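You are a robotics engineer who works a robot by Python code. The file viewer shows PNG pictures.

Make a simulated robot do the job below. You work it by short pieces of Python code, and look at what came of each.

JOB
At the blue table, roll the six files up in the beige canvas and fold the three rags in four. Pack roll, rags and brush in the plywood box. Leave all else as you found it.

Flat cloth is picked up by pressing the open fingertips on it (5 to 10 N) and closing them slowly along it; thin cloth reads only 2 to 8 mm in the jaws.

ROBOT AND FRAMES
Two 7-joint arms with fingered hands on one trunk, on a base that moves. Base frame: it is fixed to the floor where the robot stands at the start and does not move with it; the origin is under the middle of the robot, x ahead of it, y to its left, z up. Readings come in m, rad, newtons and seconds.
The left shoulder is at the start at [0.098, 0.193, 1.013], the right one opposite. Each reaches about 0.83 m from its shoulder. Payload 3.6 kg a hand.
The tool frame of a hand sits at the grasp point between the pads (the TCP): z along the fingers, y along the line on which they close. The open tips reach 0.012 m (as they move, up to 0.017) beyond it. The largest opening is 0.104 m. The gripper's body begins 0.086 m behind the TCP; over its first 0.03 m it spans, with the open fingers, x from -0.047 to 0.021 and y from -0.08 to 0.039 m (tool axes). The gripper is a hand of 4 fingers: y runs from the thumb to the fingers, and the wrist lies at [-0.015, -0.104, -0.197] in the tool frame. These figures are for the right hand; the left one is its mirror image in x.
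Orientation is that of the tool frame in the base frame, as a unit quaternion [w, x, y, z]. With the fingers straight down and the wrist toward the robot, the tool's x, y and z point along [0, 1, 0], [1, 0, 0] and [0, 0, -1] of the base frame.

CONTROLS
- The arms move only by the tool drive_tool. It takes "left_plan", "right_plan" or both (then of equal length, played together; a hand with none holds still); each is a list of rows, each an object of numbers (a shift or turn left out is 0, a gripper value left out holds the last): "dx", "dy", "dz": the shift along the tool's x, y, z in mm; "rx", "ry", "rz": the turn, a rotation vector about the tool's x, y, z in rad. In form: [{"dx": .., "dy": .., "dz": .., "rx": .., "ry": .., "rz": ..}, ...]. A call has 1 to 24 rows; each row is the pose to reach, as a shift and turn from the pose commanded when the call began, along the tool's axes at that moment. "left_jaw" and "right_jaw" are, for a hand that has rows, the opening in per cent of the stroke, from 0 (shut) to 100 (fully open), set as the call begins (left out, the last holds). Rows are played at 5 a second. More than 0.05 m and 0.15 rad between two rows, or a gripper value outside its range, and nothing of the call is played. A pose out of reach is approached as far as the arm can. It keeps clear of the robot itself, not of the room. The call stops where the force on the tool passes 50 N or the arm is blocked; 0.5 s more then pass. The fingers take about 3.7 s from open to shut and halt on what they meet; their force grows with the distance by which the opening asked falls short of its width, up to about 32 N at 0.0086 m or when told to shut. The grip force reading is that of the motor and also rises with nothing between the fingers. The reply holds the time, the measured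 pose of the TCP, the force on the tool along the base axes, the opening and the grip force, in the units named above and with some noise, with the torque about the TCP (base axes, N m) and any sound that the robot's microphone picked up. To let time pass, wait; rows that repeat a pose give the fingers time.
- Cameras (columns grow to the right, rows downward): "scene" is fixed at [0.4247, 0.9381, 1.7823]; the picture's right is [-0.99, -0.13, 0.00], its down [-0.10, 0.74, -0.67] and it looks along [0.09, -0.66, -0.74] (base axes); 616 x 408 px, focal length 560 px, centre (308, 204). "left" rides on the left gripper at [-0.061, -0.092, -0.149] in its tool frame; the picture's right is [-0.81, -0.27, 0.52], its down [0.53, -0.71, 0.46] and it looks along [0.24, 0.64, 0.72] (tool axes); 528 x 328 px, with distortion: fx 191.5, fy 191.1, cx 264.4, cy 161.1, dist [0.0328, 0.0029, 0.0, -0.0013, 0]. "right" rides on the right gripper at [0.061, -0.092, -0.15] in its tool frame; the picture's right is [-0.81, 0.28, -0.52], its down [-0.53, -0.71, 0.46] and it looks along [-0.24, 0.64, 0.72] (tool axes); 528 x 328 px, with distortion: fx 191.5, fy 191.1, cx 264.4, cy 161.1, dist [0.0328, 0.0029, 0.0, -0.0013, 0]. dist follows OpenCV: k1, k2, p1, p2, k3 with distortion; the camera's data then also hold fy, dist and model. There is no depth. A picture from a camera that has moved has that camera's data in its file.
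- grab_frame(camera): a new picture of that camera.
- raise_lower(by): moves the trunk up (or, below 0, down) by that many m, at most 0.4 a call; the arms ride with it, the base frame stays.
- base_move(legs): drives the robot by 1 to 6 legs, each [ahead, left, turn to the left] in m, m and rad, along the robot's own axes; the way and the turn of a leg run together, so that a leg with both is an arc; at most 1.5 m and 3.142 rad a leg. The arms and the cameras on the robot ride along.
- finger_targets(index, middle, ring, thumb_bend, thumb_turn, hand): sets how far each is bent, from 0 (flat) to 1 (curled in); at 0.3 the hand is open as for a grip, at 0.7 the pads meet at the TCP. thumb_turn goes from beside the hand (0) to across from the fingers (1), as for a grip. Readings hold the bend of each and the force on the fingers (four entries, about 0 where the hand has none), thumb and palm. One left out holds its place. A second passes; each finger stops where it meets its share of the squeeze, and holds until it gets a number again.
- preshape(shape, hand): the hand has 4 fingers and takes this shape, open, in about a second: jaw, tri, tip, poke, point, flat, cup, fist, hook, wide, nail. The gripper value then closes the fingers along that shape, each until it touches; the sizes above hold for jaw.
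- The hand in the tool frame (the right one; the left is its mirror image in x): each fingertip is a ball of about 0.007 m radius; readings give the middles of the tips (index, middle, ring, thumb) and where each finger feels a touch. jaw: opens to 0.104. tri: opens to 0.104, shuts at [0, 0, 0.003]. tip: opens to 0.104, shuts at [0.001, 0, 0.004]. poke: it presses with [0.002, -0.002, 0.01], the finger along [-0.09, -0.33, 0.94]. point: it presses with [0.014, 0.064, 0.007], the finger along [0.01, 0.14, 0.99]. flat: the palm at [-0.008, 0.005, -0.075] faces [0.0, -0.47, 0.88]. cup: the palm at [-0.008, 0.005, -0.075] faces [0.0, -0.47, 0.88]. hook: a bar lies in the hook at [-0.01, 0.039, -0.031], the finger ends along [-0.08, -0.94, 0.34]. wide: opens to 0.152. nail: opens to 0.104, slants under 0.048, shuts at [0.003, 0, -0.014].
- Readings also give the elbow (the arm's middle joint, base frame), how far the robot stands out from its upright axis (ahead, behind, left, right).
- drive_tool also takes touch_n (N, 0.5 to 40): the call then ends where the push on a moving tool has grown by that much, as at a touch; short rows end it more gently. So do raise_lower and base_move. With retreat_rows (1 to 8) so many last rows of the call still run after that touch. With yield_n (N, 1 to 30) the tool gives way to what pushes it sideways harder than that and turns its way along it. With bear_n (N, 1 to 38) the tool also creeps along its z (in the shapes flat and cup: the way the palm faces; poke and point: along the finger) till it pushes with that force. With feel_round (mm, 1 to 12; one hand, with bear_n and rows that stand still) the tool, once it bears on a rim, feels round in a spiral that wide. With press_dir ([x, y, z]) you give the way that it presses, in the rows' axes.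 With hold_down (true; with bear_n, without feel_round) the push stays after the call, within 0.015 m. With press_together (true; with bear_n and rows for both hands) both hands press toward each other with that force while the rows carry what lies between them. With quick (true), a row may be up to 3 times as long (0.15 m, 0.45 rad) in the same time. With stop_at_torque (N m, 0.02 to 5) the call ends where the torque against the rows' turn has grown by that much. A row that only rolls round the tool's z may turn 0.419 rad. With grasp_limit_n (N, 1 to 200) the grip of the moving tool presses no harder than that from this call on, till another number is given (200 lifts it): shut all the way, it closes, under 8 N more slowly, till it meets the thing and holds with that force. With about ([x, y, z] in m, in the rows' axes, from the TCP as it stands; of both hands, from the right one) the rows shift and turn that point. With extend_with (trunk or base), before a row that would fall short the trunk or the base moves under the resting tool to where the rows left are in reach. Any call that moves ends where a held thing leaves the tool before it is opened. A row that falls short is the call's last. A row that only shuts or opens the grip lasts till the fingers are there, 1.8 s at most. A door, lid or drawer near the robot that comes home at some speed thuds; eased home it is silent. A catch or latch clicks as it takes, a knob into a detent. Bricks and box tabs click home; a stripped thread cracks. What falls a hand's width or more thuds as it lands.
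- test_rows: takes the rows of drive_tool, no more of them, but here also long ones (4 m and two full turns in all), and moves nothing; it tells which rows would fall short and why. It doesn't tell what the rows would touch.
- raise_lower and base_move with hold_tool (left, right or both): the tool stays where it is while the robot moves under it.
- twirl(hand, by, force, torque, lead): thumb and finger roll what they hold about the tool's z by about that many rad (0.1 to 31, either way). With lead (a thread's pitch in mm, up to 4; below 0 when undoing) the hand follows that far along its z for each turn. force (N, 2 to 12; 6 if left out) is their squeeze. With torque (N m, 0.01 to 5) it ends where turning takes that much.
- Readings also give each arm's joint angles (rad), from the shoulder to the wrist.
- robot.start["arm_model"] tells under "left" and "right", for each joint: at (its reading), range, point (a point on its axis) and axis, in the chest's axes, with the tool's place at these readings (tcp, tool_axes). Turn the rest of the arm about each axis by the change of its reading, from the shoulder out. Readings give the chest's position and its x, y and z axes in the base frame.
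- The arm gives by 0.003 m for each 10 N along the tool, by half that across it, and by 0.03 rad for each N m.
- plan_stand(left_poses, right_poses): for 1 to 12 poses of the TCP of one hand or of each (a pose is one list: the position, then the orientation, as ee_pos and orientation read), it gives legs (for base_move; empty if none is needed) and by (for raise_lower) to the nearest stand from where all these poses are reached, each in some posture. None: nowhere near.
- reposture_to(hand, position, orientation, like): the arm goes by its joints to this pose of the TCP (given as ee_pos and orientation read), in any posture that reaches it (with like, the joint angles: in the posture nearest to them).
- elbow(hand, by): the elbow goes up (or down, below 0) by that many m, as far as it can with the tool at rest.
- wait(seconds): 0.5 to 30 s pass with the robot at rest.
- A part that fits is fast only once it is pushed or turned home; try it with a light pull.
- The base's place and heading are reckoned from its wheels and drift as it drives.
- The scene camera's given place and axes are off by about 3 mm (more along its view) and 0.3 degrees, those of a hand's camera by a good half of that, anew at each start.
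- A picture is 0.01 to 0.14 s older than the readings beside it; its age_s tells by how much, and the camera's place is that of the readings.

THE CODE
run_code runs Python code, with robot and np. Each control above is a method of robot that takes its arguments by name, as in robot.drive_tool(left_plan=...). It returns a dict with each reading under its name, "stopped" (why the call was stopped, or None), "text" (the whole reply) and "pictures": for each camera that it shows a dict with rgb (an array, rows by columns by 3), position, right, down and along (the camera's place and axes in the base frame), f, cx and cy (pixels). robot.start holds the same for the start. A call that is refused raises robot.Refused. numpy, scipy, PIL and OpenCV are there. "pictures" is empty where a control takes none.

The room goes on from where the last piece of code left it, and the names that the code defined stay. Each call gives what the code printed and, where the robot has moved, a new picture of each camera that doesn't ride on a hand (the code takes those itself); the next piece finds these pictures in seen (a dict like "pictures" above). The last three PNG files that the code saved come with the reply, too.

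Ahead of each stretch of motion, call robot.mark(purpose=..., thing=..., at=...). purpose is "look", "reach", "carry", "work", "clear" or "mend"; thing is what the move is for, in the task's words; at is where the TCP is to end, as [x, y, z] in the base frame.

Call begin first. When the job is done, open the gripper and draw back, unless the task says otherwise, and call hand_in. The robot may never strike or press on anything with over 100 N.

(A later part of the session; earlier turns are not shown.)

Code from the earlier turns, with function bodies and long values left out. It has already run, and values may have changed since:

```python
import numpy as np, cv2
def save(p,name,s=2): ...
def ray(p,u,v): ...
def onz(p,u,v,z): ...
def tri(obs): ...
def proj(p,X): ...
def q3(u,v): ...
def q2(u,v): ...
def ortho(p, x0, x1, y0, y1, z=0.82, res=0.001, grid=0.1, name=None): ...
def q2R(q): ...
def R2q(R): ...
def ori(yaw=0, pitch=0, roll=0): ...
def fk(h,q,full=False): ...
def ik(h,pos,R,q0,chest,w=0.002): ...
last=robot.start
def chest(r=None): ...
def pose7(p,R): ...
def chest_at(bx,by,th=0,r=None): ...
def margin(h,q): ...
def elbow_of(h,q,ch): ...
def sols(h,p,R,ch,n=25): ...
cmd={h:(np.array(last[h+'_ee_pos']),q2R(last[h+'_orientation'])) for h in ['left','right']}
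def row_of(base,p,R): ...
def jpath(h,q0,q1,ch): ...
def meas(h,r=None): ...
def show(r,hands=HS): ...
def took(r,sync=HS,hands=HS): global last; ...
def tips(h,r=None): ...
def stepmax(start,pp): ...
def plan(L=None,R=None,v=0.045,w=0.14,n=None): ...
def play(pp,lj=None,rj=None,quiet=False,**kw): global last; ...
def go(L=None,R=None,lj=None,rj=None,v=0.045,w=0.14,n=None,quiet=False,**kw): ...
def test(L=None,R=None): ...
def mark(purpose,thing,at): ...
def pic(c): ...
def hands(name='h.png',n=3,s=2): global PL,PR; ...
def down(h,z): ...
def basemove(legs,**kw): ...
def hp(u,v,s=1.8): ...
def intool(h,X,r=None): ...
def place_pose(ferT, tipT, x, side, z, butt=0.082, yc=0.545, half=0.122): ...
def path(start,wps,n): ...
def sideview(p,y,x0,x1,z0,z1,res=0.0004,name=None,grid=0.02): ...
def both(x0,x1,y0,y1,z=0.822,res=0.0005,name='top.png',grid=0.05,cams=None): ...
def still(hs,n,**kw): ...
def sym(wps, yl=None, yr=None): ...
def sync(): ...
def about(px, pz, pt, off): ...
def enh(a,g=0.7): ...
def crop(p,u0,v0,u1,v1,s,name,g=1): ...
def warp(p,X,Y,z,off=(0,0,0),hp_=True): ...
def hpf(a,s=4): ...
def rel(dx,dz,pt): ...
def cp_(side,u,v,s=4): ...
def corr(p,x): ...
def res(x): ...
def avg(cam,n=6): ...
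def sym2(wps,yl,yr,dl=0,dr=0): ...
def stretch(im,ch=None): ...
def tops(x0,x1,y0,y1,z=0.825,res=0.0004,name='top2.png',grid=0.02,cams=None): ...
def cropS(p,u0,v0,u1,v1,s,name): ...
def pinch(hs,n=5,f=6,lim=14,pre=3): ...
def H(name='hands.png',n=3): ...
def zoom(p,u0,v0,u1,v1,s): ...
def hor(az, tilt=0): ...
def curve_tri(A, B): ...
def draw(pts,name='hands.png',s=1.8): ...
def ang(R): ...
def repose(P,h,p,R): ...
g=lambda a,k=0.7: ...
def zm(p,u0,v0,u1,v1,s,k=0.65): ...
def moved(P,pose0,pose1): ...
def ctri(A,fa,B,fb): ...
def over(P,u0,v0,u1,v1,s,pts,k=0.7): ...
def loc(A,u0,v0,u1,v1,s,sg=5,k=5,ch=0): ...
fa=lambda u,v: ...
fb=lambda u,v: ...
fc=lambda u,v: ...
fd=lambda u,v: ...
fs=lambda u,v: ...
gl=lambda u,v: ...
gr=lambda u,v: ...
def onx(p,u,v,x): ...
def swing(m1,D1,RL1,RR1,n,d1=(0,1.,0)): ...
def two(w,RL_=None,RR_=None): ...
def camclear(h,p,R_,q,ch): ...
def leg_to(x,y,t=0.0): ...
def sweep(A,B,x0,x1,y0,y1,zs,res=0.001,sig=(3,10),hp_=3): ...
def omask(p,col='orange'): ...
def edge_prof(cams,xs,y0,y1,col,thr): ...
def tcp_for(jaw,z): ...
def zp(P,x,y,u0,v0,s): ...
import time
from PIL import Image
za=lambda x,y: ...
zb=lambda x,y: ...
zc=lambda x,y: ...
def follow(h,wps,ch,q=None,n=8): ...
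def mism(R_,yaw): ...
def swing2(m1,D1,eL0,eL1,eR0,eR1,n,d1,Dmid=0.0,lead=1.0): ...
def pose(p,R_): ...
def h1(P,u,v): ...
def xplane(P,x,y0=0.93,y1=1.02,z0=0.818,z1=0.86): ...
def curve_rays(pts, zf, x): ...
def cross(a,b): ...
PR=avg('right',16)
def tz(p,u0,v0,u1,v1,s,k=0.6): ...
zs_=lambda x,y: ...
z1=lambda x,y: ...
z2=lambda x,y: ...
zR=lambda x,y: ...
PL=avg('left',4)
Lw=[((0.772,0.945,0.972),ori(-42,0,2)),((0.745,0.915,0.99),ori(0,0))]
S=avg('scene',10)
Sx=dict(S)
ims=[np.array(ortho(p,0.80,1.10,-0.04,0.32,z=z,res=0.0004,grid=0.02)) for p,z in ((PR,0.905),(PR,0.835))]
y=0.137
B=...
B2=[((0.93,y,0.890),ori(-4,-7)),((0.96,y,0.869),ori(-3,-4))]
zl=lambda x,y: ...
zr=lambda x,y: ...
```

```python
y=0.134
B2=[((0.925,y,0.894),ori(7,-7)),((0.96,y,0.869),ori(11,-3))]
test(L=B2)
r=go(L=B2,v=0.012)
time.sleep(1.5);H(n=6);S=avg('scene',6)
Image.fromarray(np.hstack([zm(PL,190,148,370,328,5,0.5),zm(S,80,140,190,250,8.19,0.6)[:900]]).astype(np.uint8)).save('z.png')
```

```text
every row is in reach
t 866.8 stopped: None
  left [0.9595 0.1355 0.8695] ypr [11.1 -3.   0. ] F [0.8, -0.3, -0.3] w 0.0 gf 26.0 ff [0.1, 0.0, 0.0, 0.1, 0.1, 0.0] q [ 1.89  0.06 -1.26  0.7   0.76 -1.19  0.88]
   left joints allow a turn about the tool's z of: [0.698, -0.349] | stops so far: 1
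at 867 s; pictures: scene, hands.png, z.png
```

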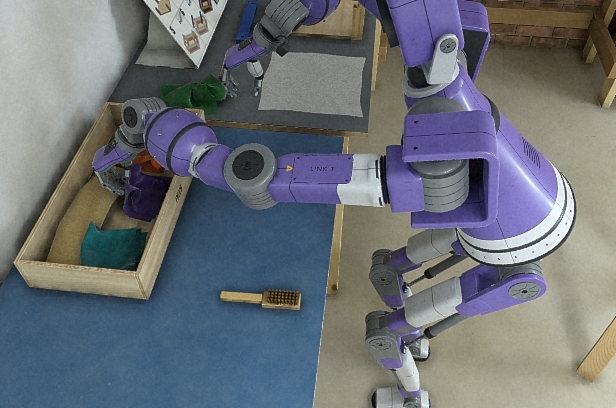

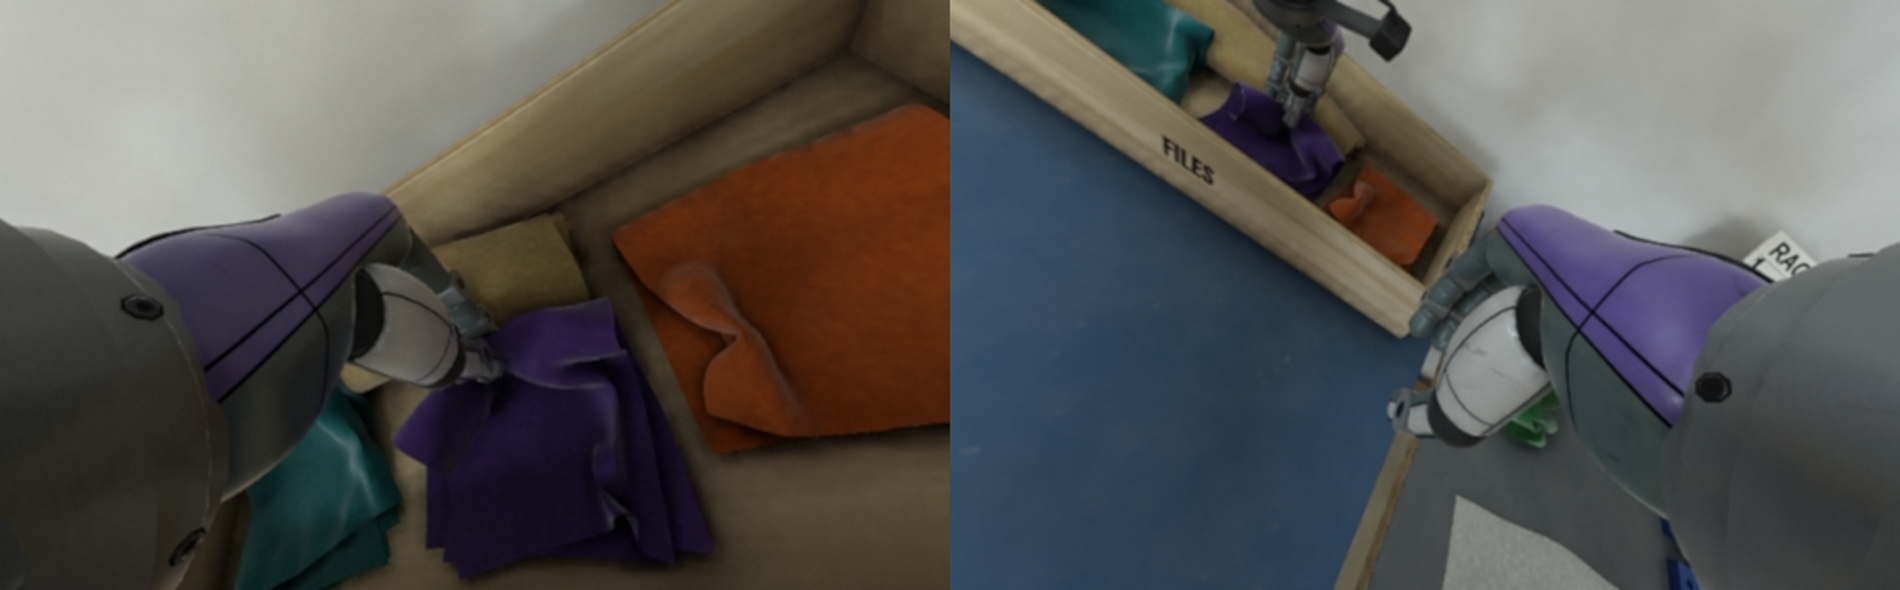

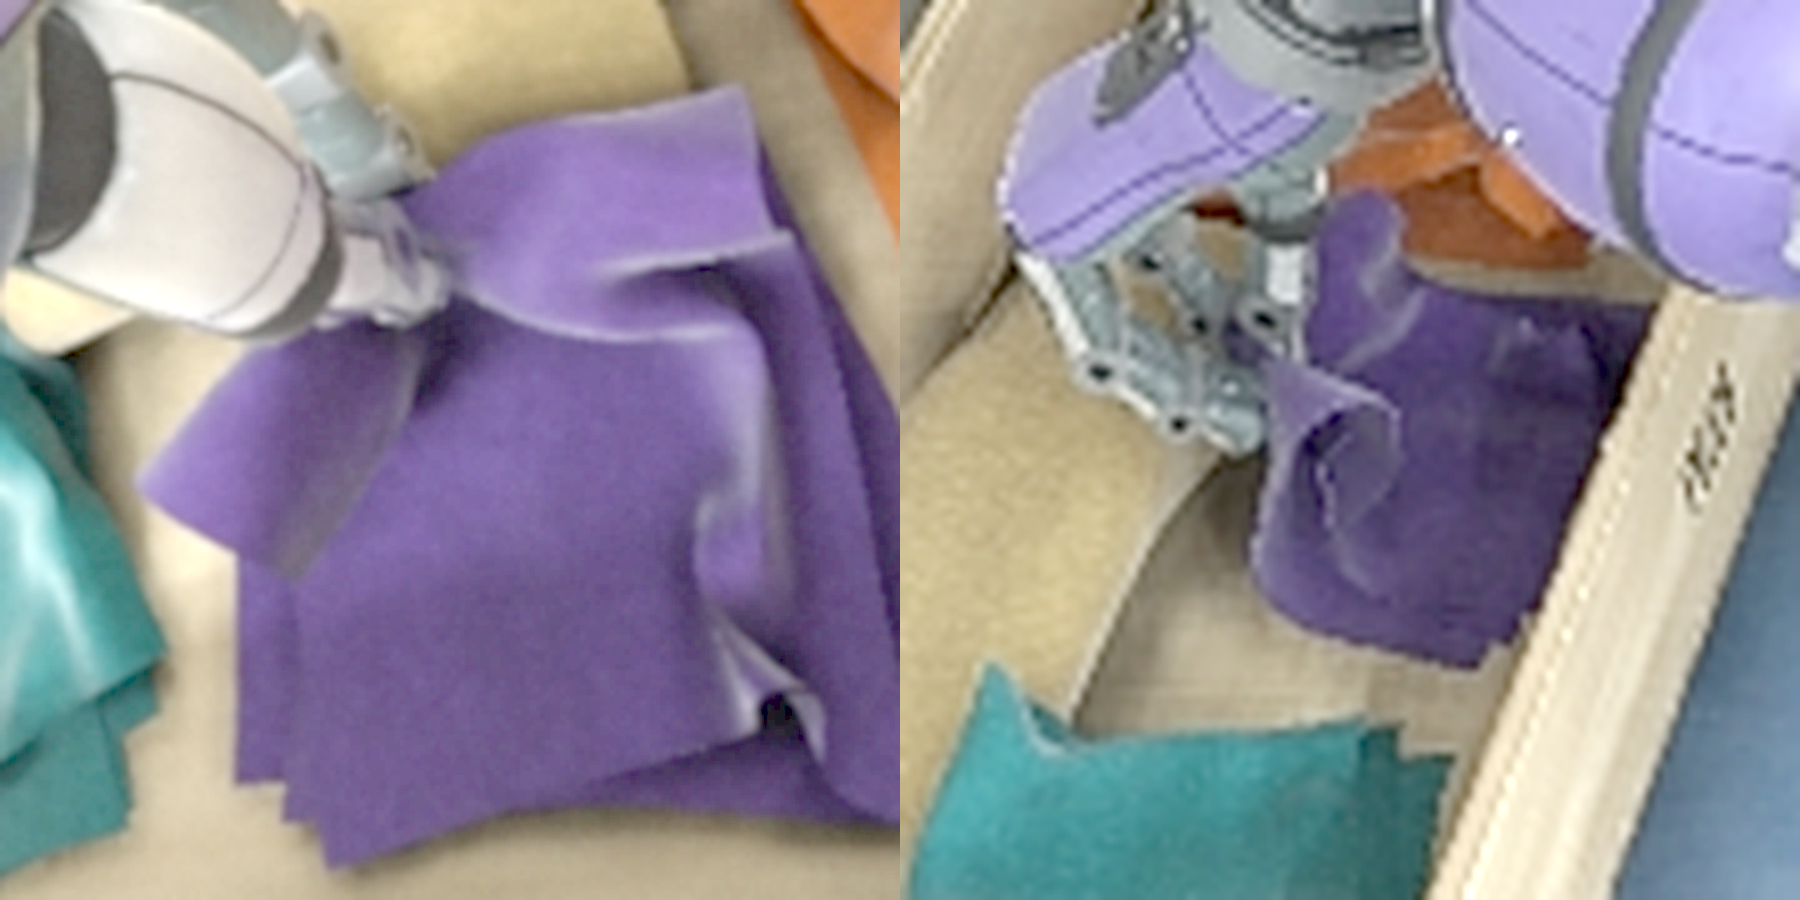

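```python
mark('clear','purple rag',[0.93,0.16,0.94])
r=go(L=[((0.961,y,0.866),ori(9,0)),((0.966,y,0.870),ori(9,3))],n=6,lj=24,quiet=True)
r=go(L=[((0.972,y,0.89),ori(6,4)),((0.945,0.15,0.94),ori(0,2))],v=0.015)
time.sleep(2);H(n=10);S=avg('scene',8)
Image.fromarray(np.hstack([zm(PL,230,148,410,328,5,0.5),zm(S,80,140,190,250,8.19,0.6)[:900]]).astype(np.uint8)).save('z.png')
Image.fromarray(stretch(ortho(PL,0.82,1.08,-0.11,0.26,z=0.835,res=0.0003,grid=0.02))).save('s0.png')
```

```text
t 870.6 stopped: None
  left [0.9452 0.1515 0.9404] ypr [ 0.3  2.2 -0.1] F [0.7, -0.5, -0.1] w 0.0259 gf 0.0 ff [0.0, 0.0, 0.1, 0.0, 0.1, 0.1] q [ 1.94  0.29 -1.25  1.1   0.82 -1.25  0.81]
   left joints allow a turn about the tool's z of: [1.047, -0.873] | stops so far: 1
at 871 s; pictures: scene, hands.png, z.png, s0.png
```

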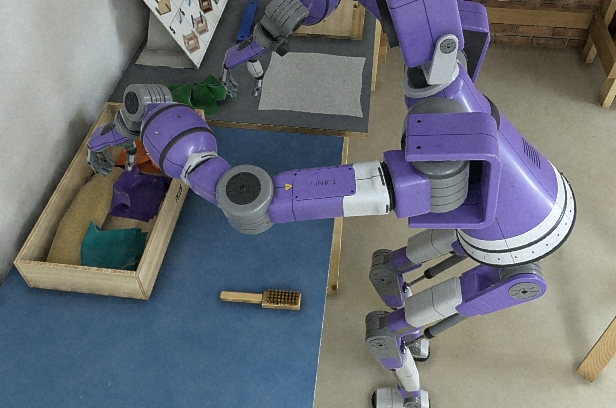

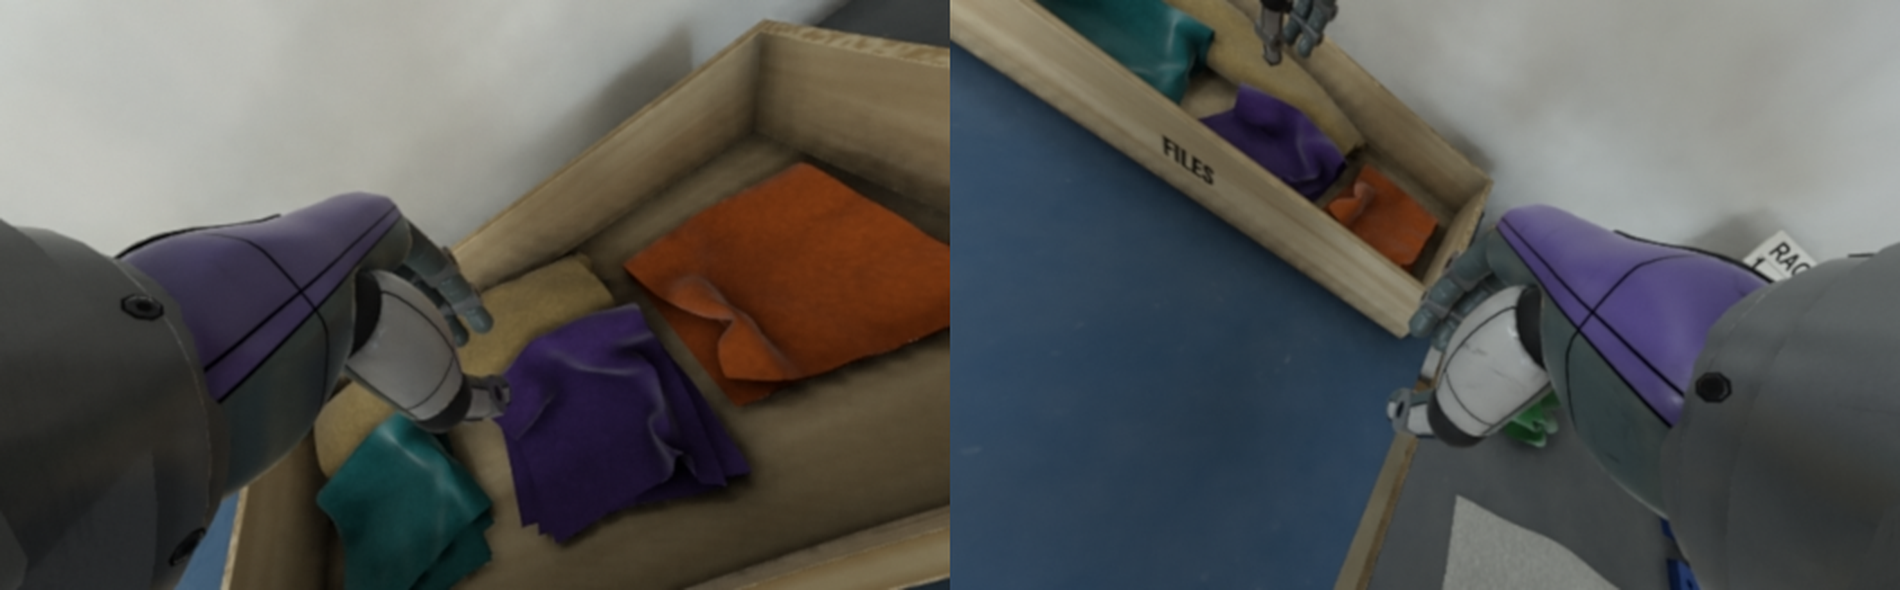

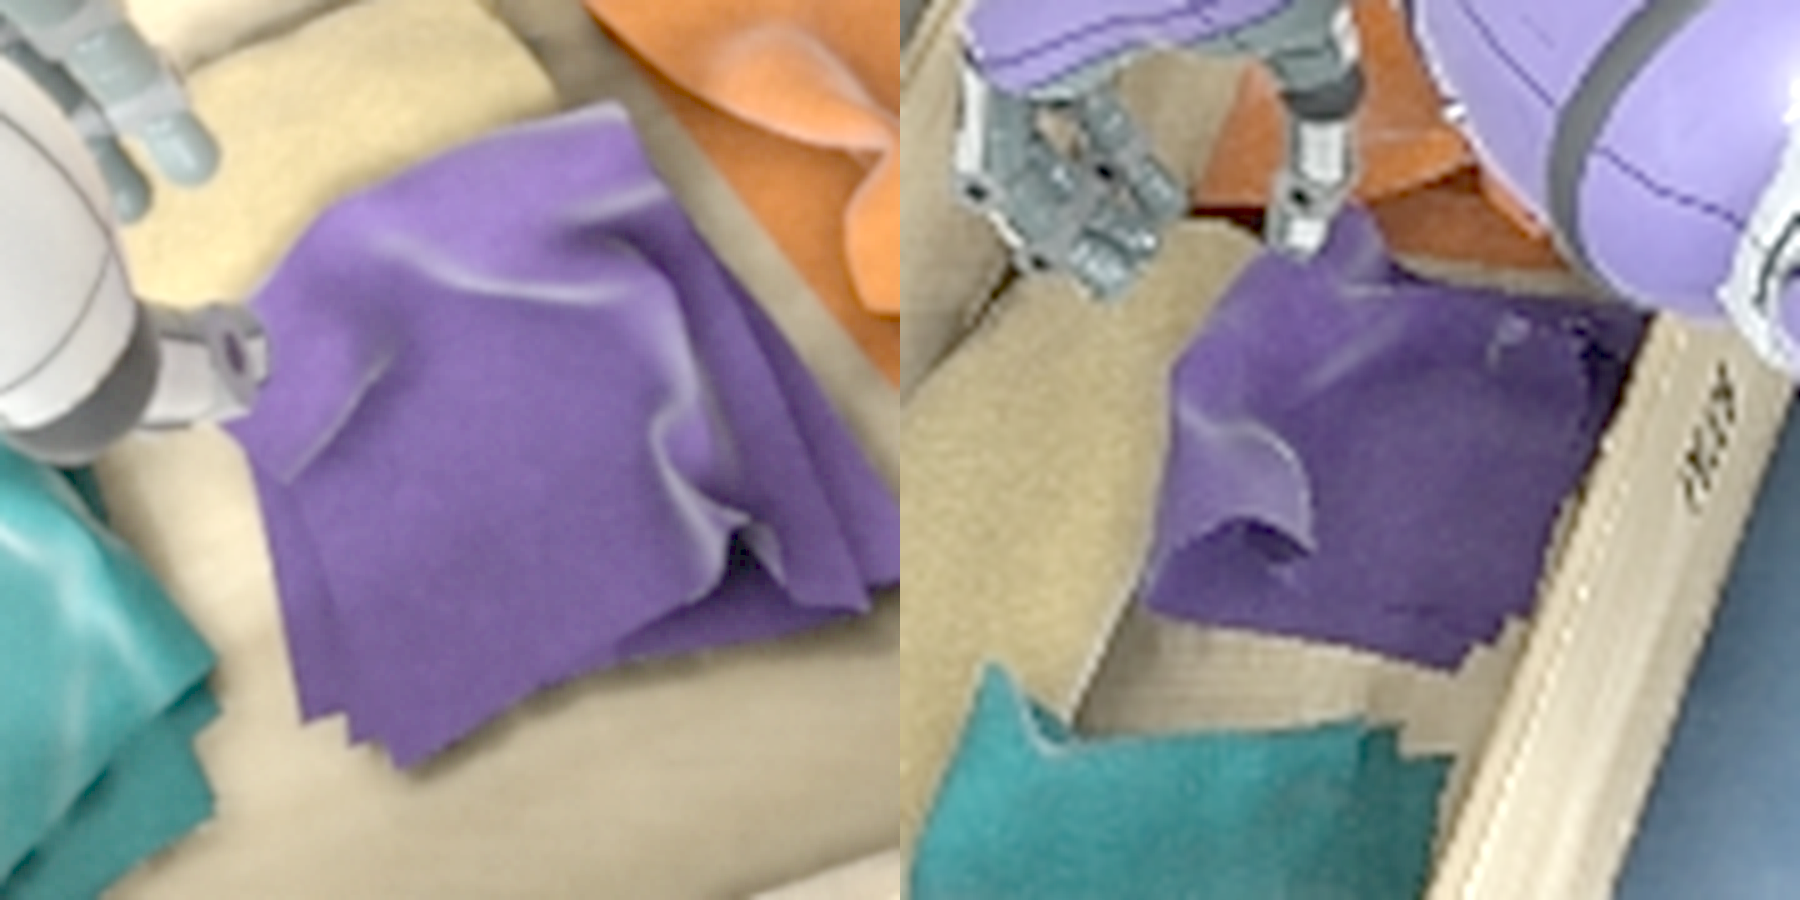

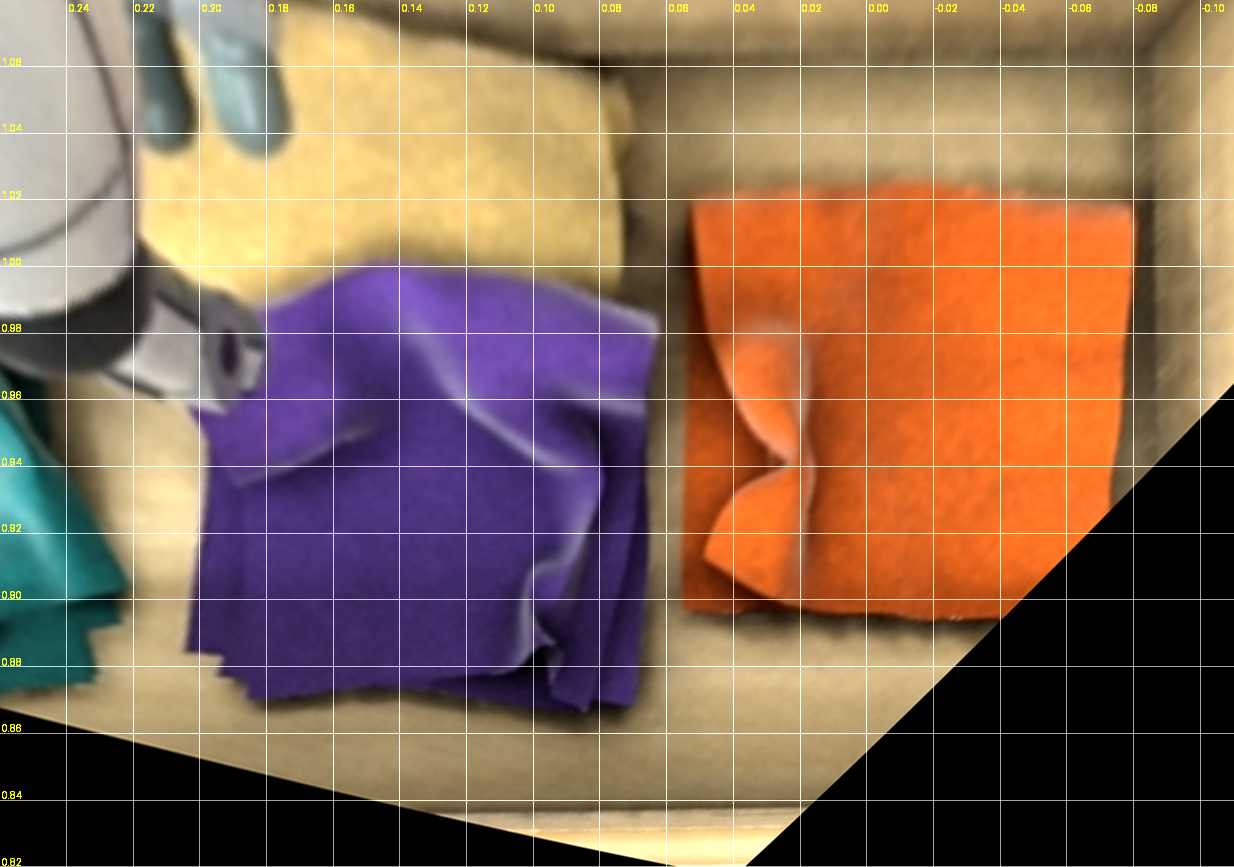

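```python
PL=avg('left',12);PR=avg('right',12);S=avg('scene',14);Sx=dict(S);Sx['position']=np.array(S['position'])+[0.002,0.016,0]
zl=lambda x,y: zp(PL,x,y,230,148,5); zs_=lambda x,y: zp(Sx,x-900,y,80,140,8.19)
for n_,a,b in [('+y loop',(225,428),(1230,520)),('+y loop in',(285,483),(1312,550)),('-y fold',(620,103),(1360,205)),('pleat',(745,515),(1580,325)),('corner',(300,722),(1455,672))]:
    print(n_,tri([zl(*a),zs_(*b)]))
Image.fromarray(np.hstack([zm(PR,110,10,250,140,7,0.6),zm(S,210,275,310,325,9,0.8).repeat(1,0)[:450].tolist()+np.zeros((460,900,3)).tolist()]).astype(np.uint8)).save('z.png')
ortho(Sx,0.48,0.72,0.28,0.44,z=0.835,res=0.0003,grid=0.02).save('s0.png')
```

```text
+y loop (array([0.9447, 0.189 , 0.8636]), [0.0014, 0.0014])
+y loop in (array([0.9294, 0.1837, 0.8486]), [0.0005, 0.0005])
-y fold (array([0.9589, 0.0659, 0.8659]), [0.007, 0.007])
pleat (array([0.8835, 0.093 , 0.8501]), [0.0018, 0.0018])
corner (array([0.8855, 0.2065, 0.8306]), [0.0005, 0.0005])
at 871 s; pictures: z.png, s0.png
```

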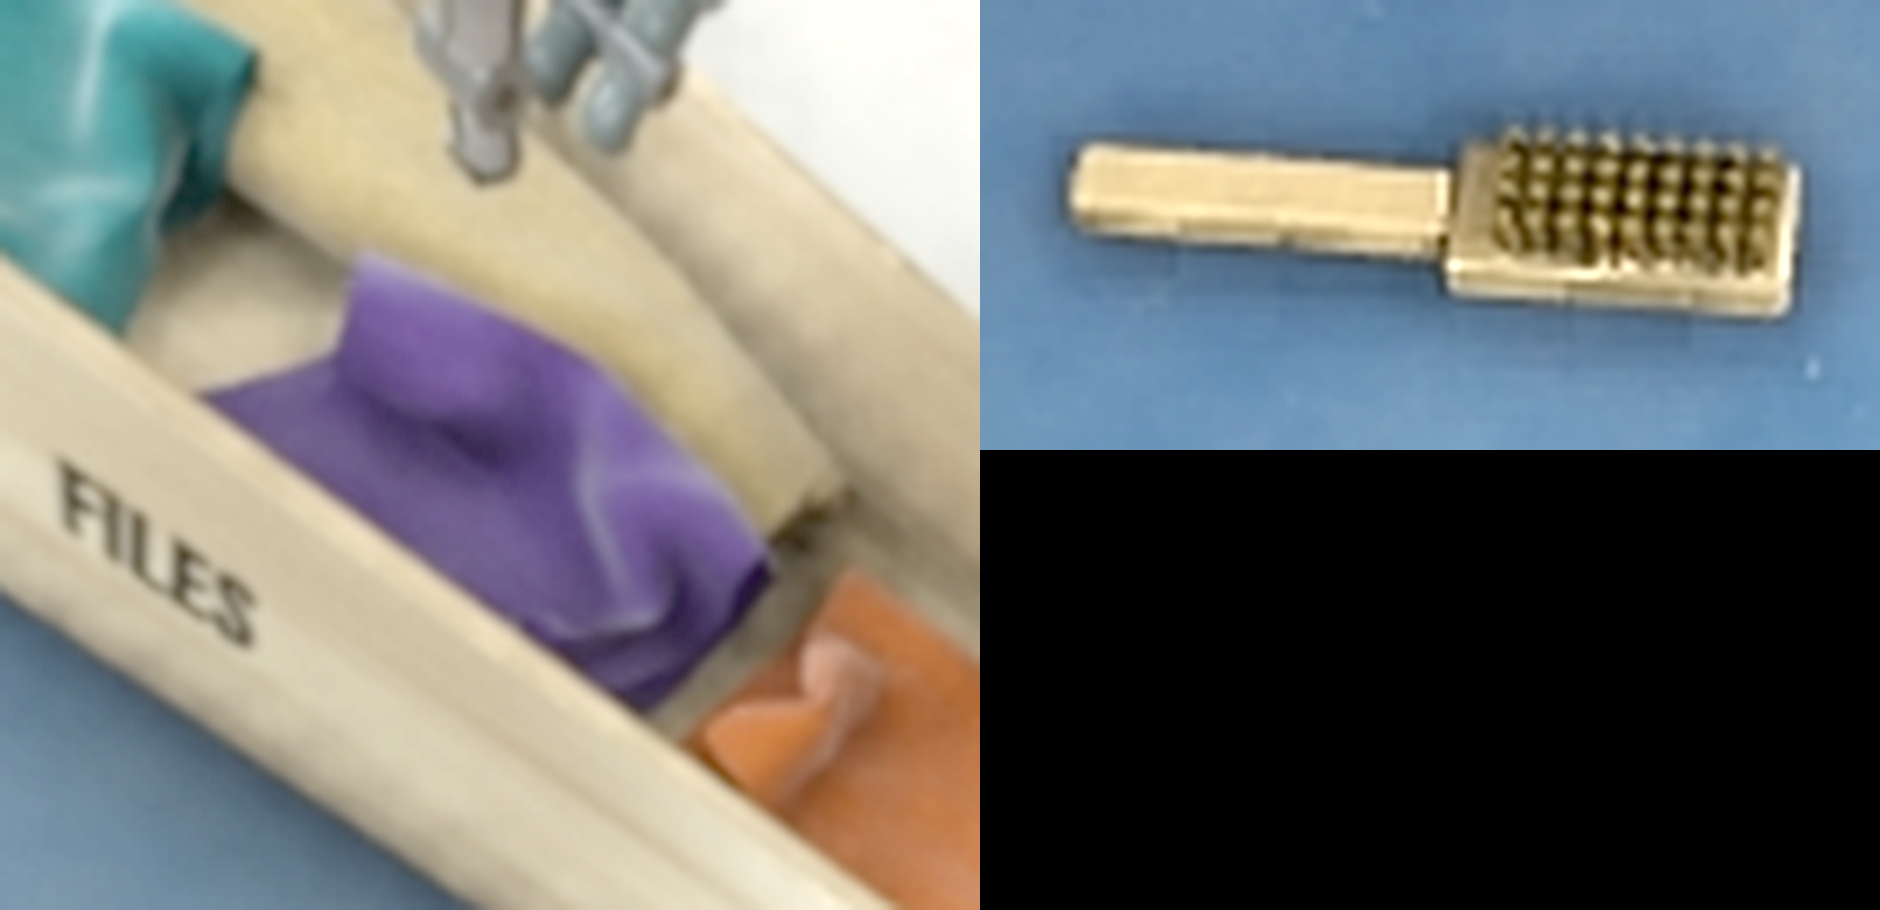

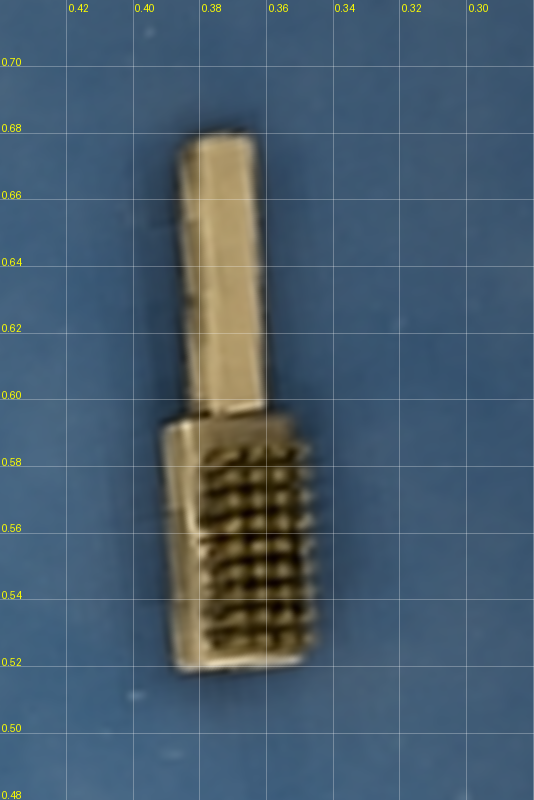

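```python
sync()
PLa=PL
mark('mend','purple rag',[0.895,0.14,0.843])
go(L=[((0.918,0.138,0.875),ori(0,0)),((0.918,0.138,0.846),ori(0,0))],v=0.018,quiet=True)
r=still(['left'],3,bear_n=4)
p,R_=cmd['left']
r=go(L=[(p+[-0.011,0,0],R_)],n=4,bear_n=4)
H(n=6)
Image.fromarray(np.hstack([np.array(stretch(ortho(q,0.82,1.02,0.02,0.24,z=0.835,res=0.00025,grid=0.02))) for q in (PLa,PL)])).save('s0.png')
```

```text
t 873.5 stopped: None
  left [0.9172 0.1378 0.8407] ypr [-0.2 -0.3 -0. ] F [0.4, -0.5, 0.4] w 0.0259 gf 0.1 ff [0.1, 0.1, 0.1, 0.0, 0.0, 0.0] q [ 1.78  0.29 -1.31  1.15  0.73 -1.16  0.92]
   left joints allow a turn about the tool's z of: [1.222, -1.047] | stops so far: 1
t 874.8 stopped: None
  left [0.9067 0.1372 0.8398] ypr [-0.2 -0.1 -0.2] F [1.9, -0.8, 4.5] w 0.0252 gf 0.0 ff [0.1, 0.0, 0.0, 0.1, 0.0, 0.0] q [ 1.77  0.32 -1.31  1.22  0.71 -1.18  0.95]
   left joints allow a turn about the tool's z of: [1.222, -1.047] | stops so far: 1
at 875 s; pictures: scene, hands.png, s0.png
```

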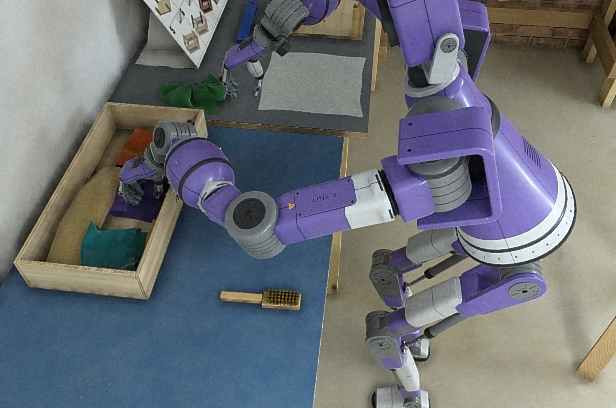

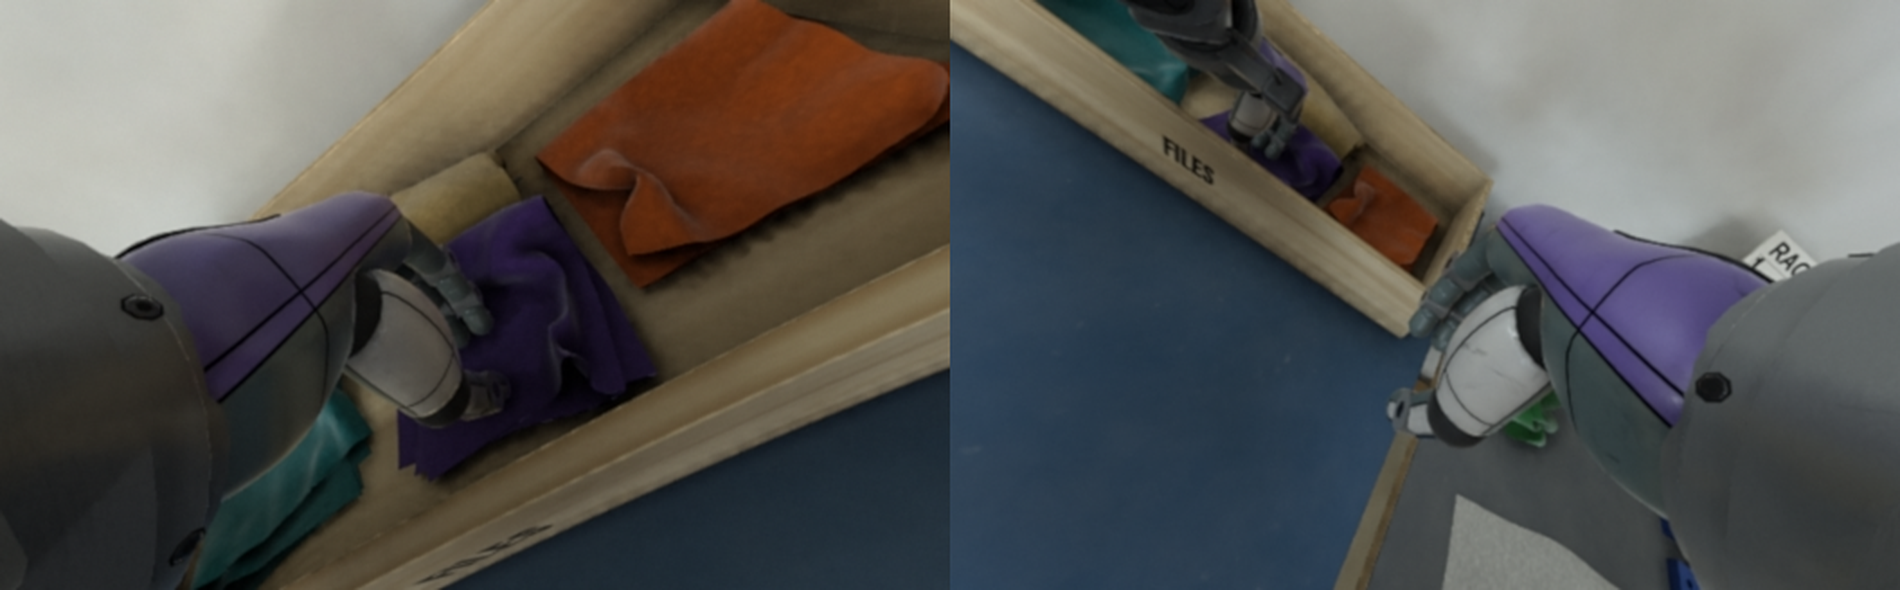

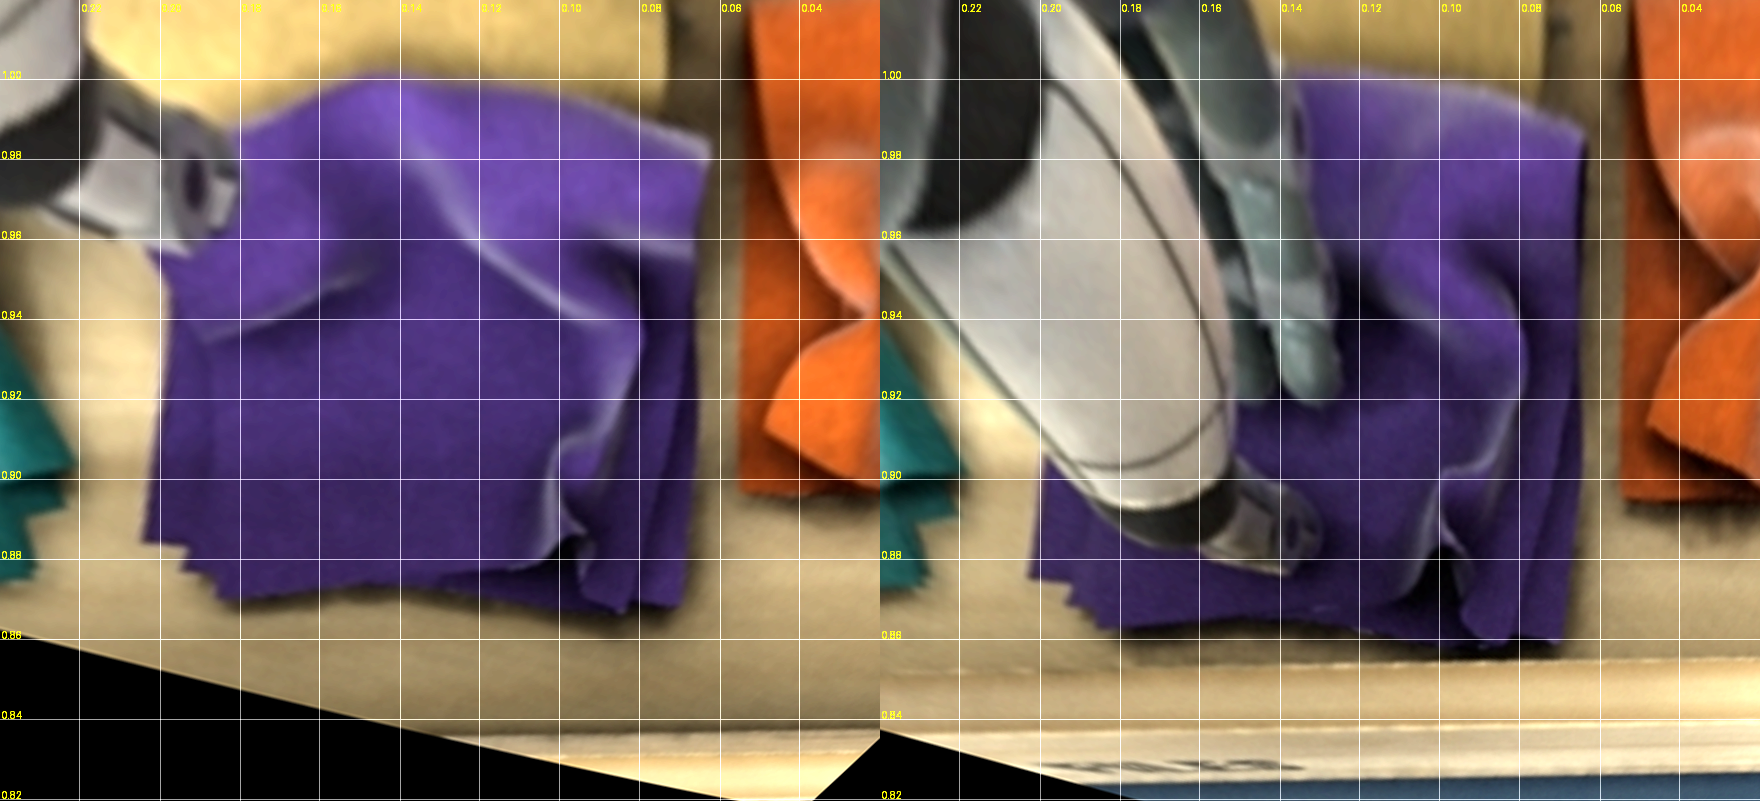

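```python
p,R_=cmd['left']
r=go(L=[(p+[-0.0135,0,0],R_)],n=4,bear_n=4)
sync()
r=go(L=[((0.895,0.138,0.853),ori(0,0)),((0.90,0.163,0.8495),ori(0,0)),((0.945,0.165,0.849),ori(0,2))],v=0.011,quiet=True)
r=go(L=[((0.947,0.165,0.87),ori(0,2)),((0.93,0.16,0.94),ori(0,2))],v=0.022)
time.sleep(2);H(n=10);S=avg('scene',10);Sx=dict(S);Sx['position']=np.array(S['position'])+[0.002,0.016,0]
Image.fromarray(np.hstack([zm(PL,230,148,410,328,5,0.5),zm(S,80,140,190,250,8.19,0.6)[:900]]).astype(np.uint8)).save('z.png')
```

```text
t 876.1 stopped: None
  left [0.894  0.1381 0.8398] ypr [-0.2  0.  -0.2] F [2.0, -0.7, 4.4] w 0.0255 gf 0.0 ff [0.0, 0.1, 0.1, 0.0, 0.0, 0.0] q [ 1.75  0.35 -1.31  1.31  0.7  -1.22  0.99]
   left joints allow a turn about the tool's z of: [1.396, -1.222] | stops so far: 1
t 880.4 stopped: None
  left [0.9286 0.1597 0.9376] ypr [-0.2  1.9  0.3] F [0.2, -0.2, 0.2] w 0.0259 gf 0.0 ff [0.1, 0.0, 0.0, 0.0, 0.1, 0.0] q [ 1.92  0.35 -1.23  1.22  0.81 -1.29  0.84]
   left joints allow a turn about the tool's z of: [1.222, -1.047] | stops so far: 1
at 880 s; pictures: scene, hands.png, z.png
```

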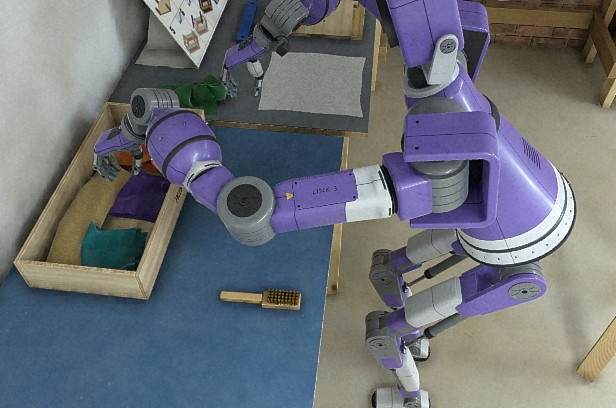

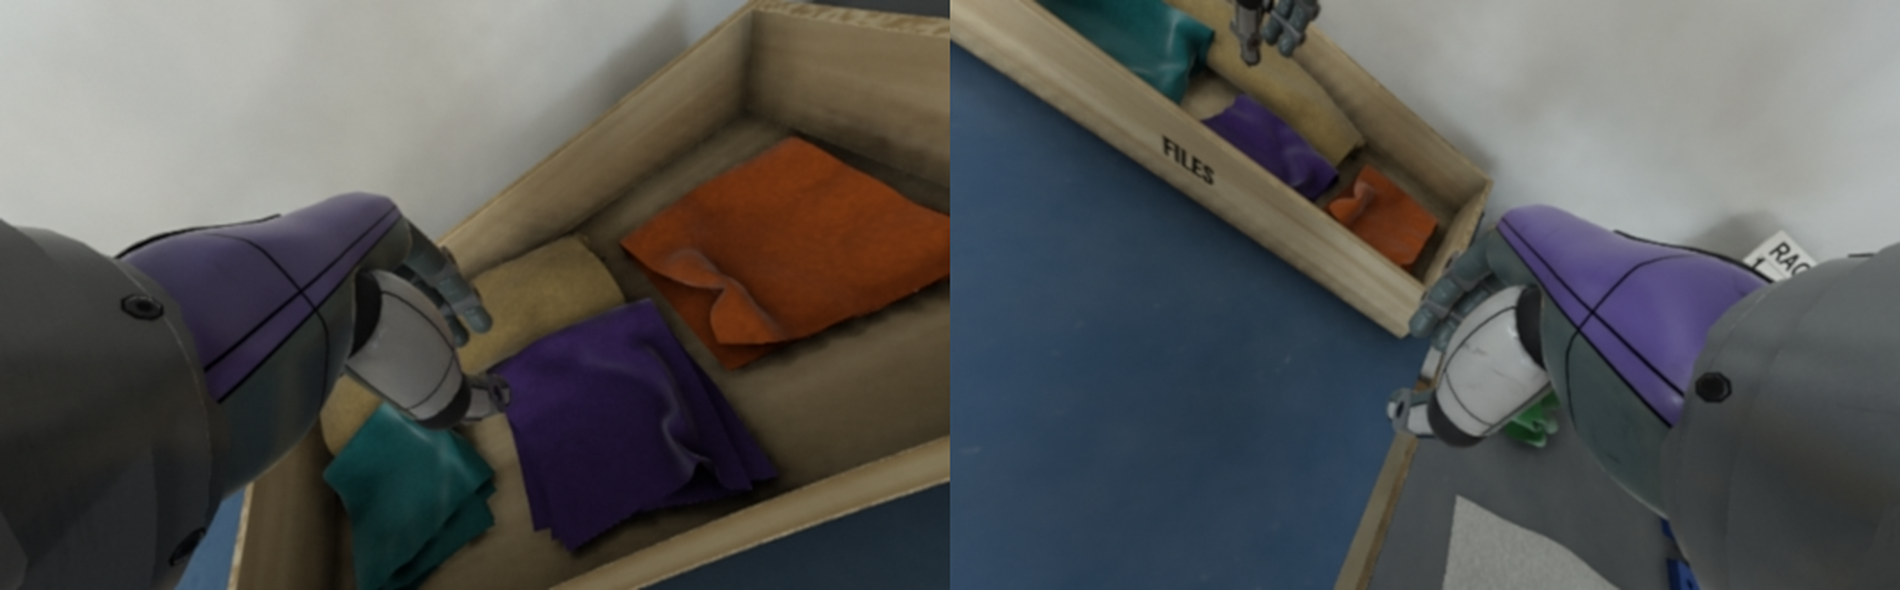

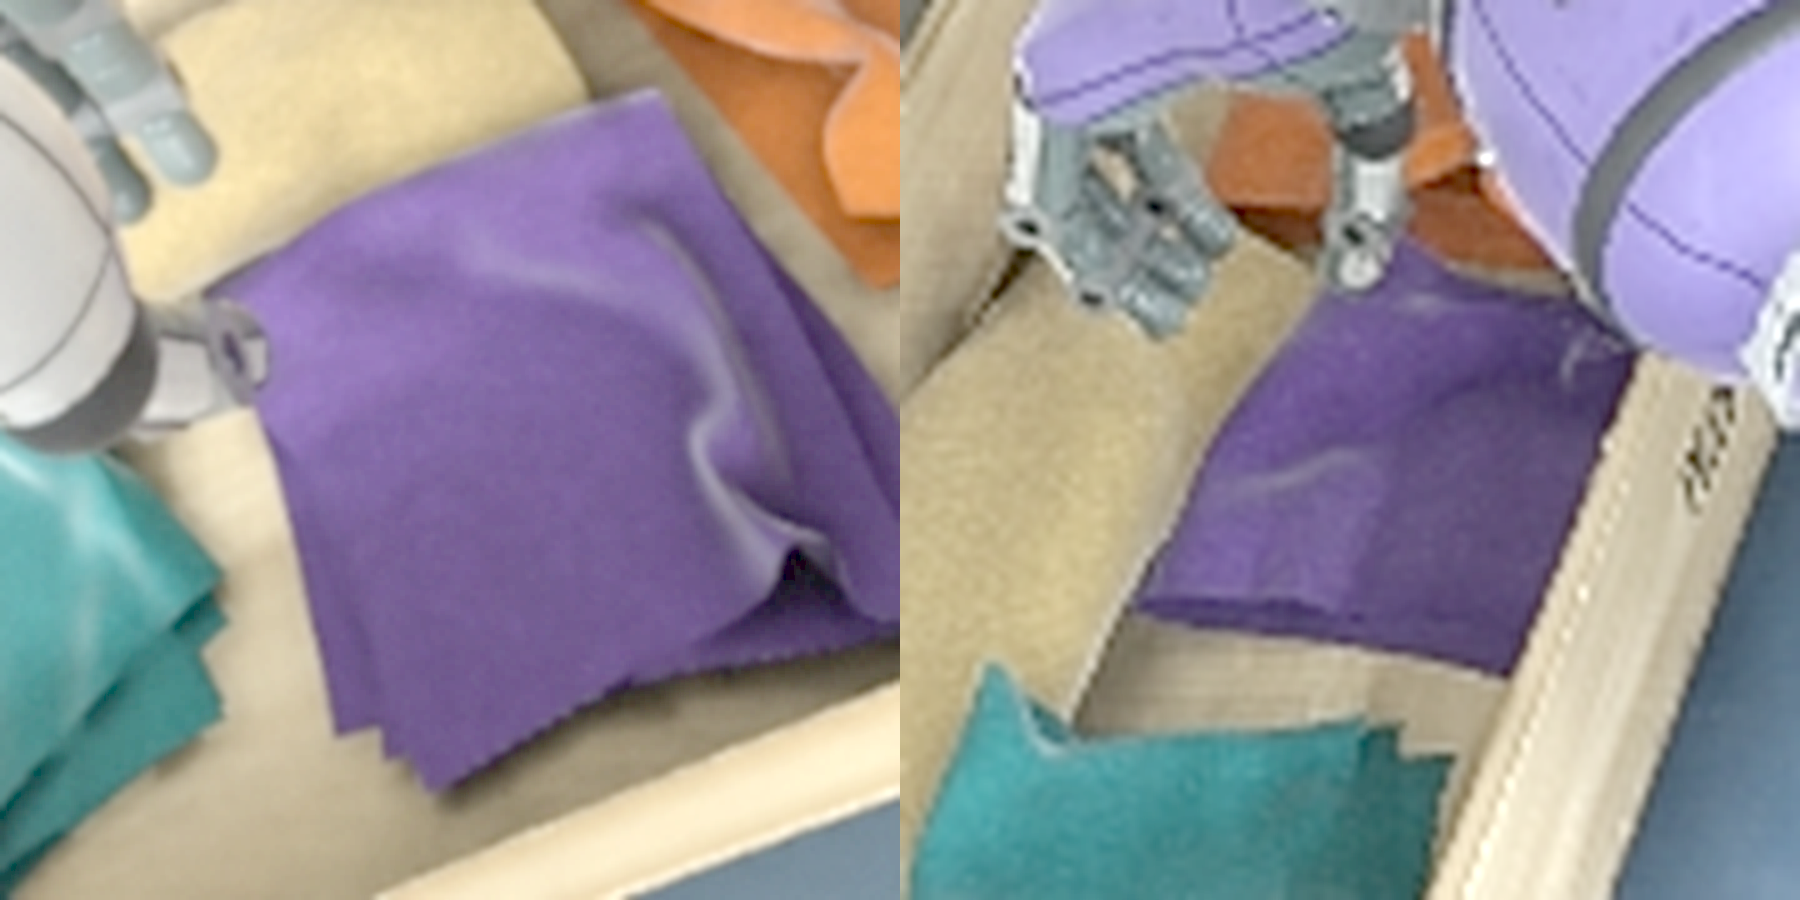

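```python
import inspect
print(meas('left'), meas('right'))
```

```text
(array([0.9286, 0.1597, 0.9376]), array([[ 0.0027,  0.9994,  0.0339],
       [ 1.    , -0.0029,  0.0056],
       [ 0.0057,  0.0339, -0.9994]])) (array([ 0.7164, -0.0736,  0.9903]), array([[-0.0805,  0.9967, -0.0014],
       [ 0.9967,  0.0805, -0.0015],
       [-0.0014, -0.0015, -1.    ]]))
at 880 s; pictures: none, as the robot has not moved
```

```python
S=avg('scene',6)
Sx=dict(S); Sx['position']=np.array(S['position'])+np.array([0.002,0.016,0])
Image.fromarray(S['rgb']).resize((1848,1224),Image.BICUBIC).save('scene3.png')
o=ortho(Sx,0.45,0.80,0.22,0.52,z=0.845,res=0.0004,grid=0.05); o.save('brush.png')
H()
print(last.keys())
```

```text
dict_keys(['stopped', 'text', 't', 'left_ee_pos', 'left_orientation', 'left_ft_force', 'left_wrist_torque', 'left_grip_width', 'left_grip_force', 'left_shape', 'left_bend', 'left_finger forces', 'left_fingertips', 'left_joint angles', 'left_elbow', 'right_ee_pos', 'right_orientation', 'right_ft_force', 'right_wrist_torque', 'right_grip_width', 'right_grip_force', 'right_shape', 'right_bend', 'right_finger forces', 'right_fingertips', 'right_joint angles', 'right_elbow', "left joints allow a turn about the tool's z of", 'trunk travel left (down, up)', 'robot x, y, heading', 'stands out', 'chest position', 'chest axes', 'stops so far', 'pictures'])
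at 880 s; pictures: scene3.png, brush.png, hands.png
```

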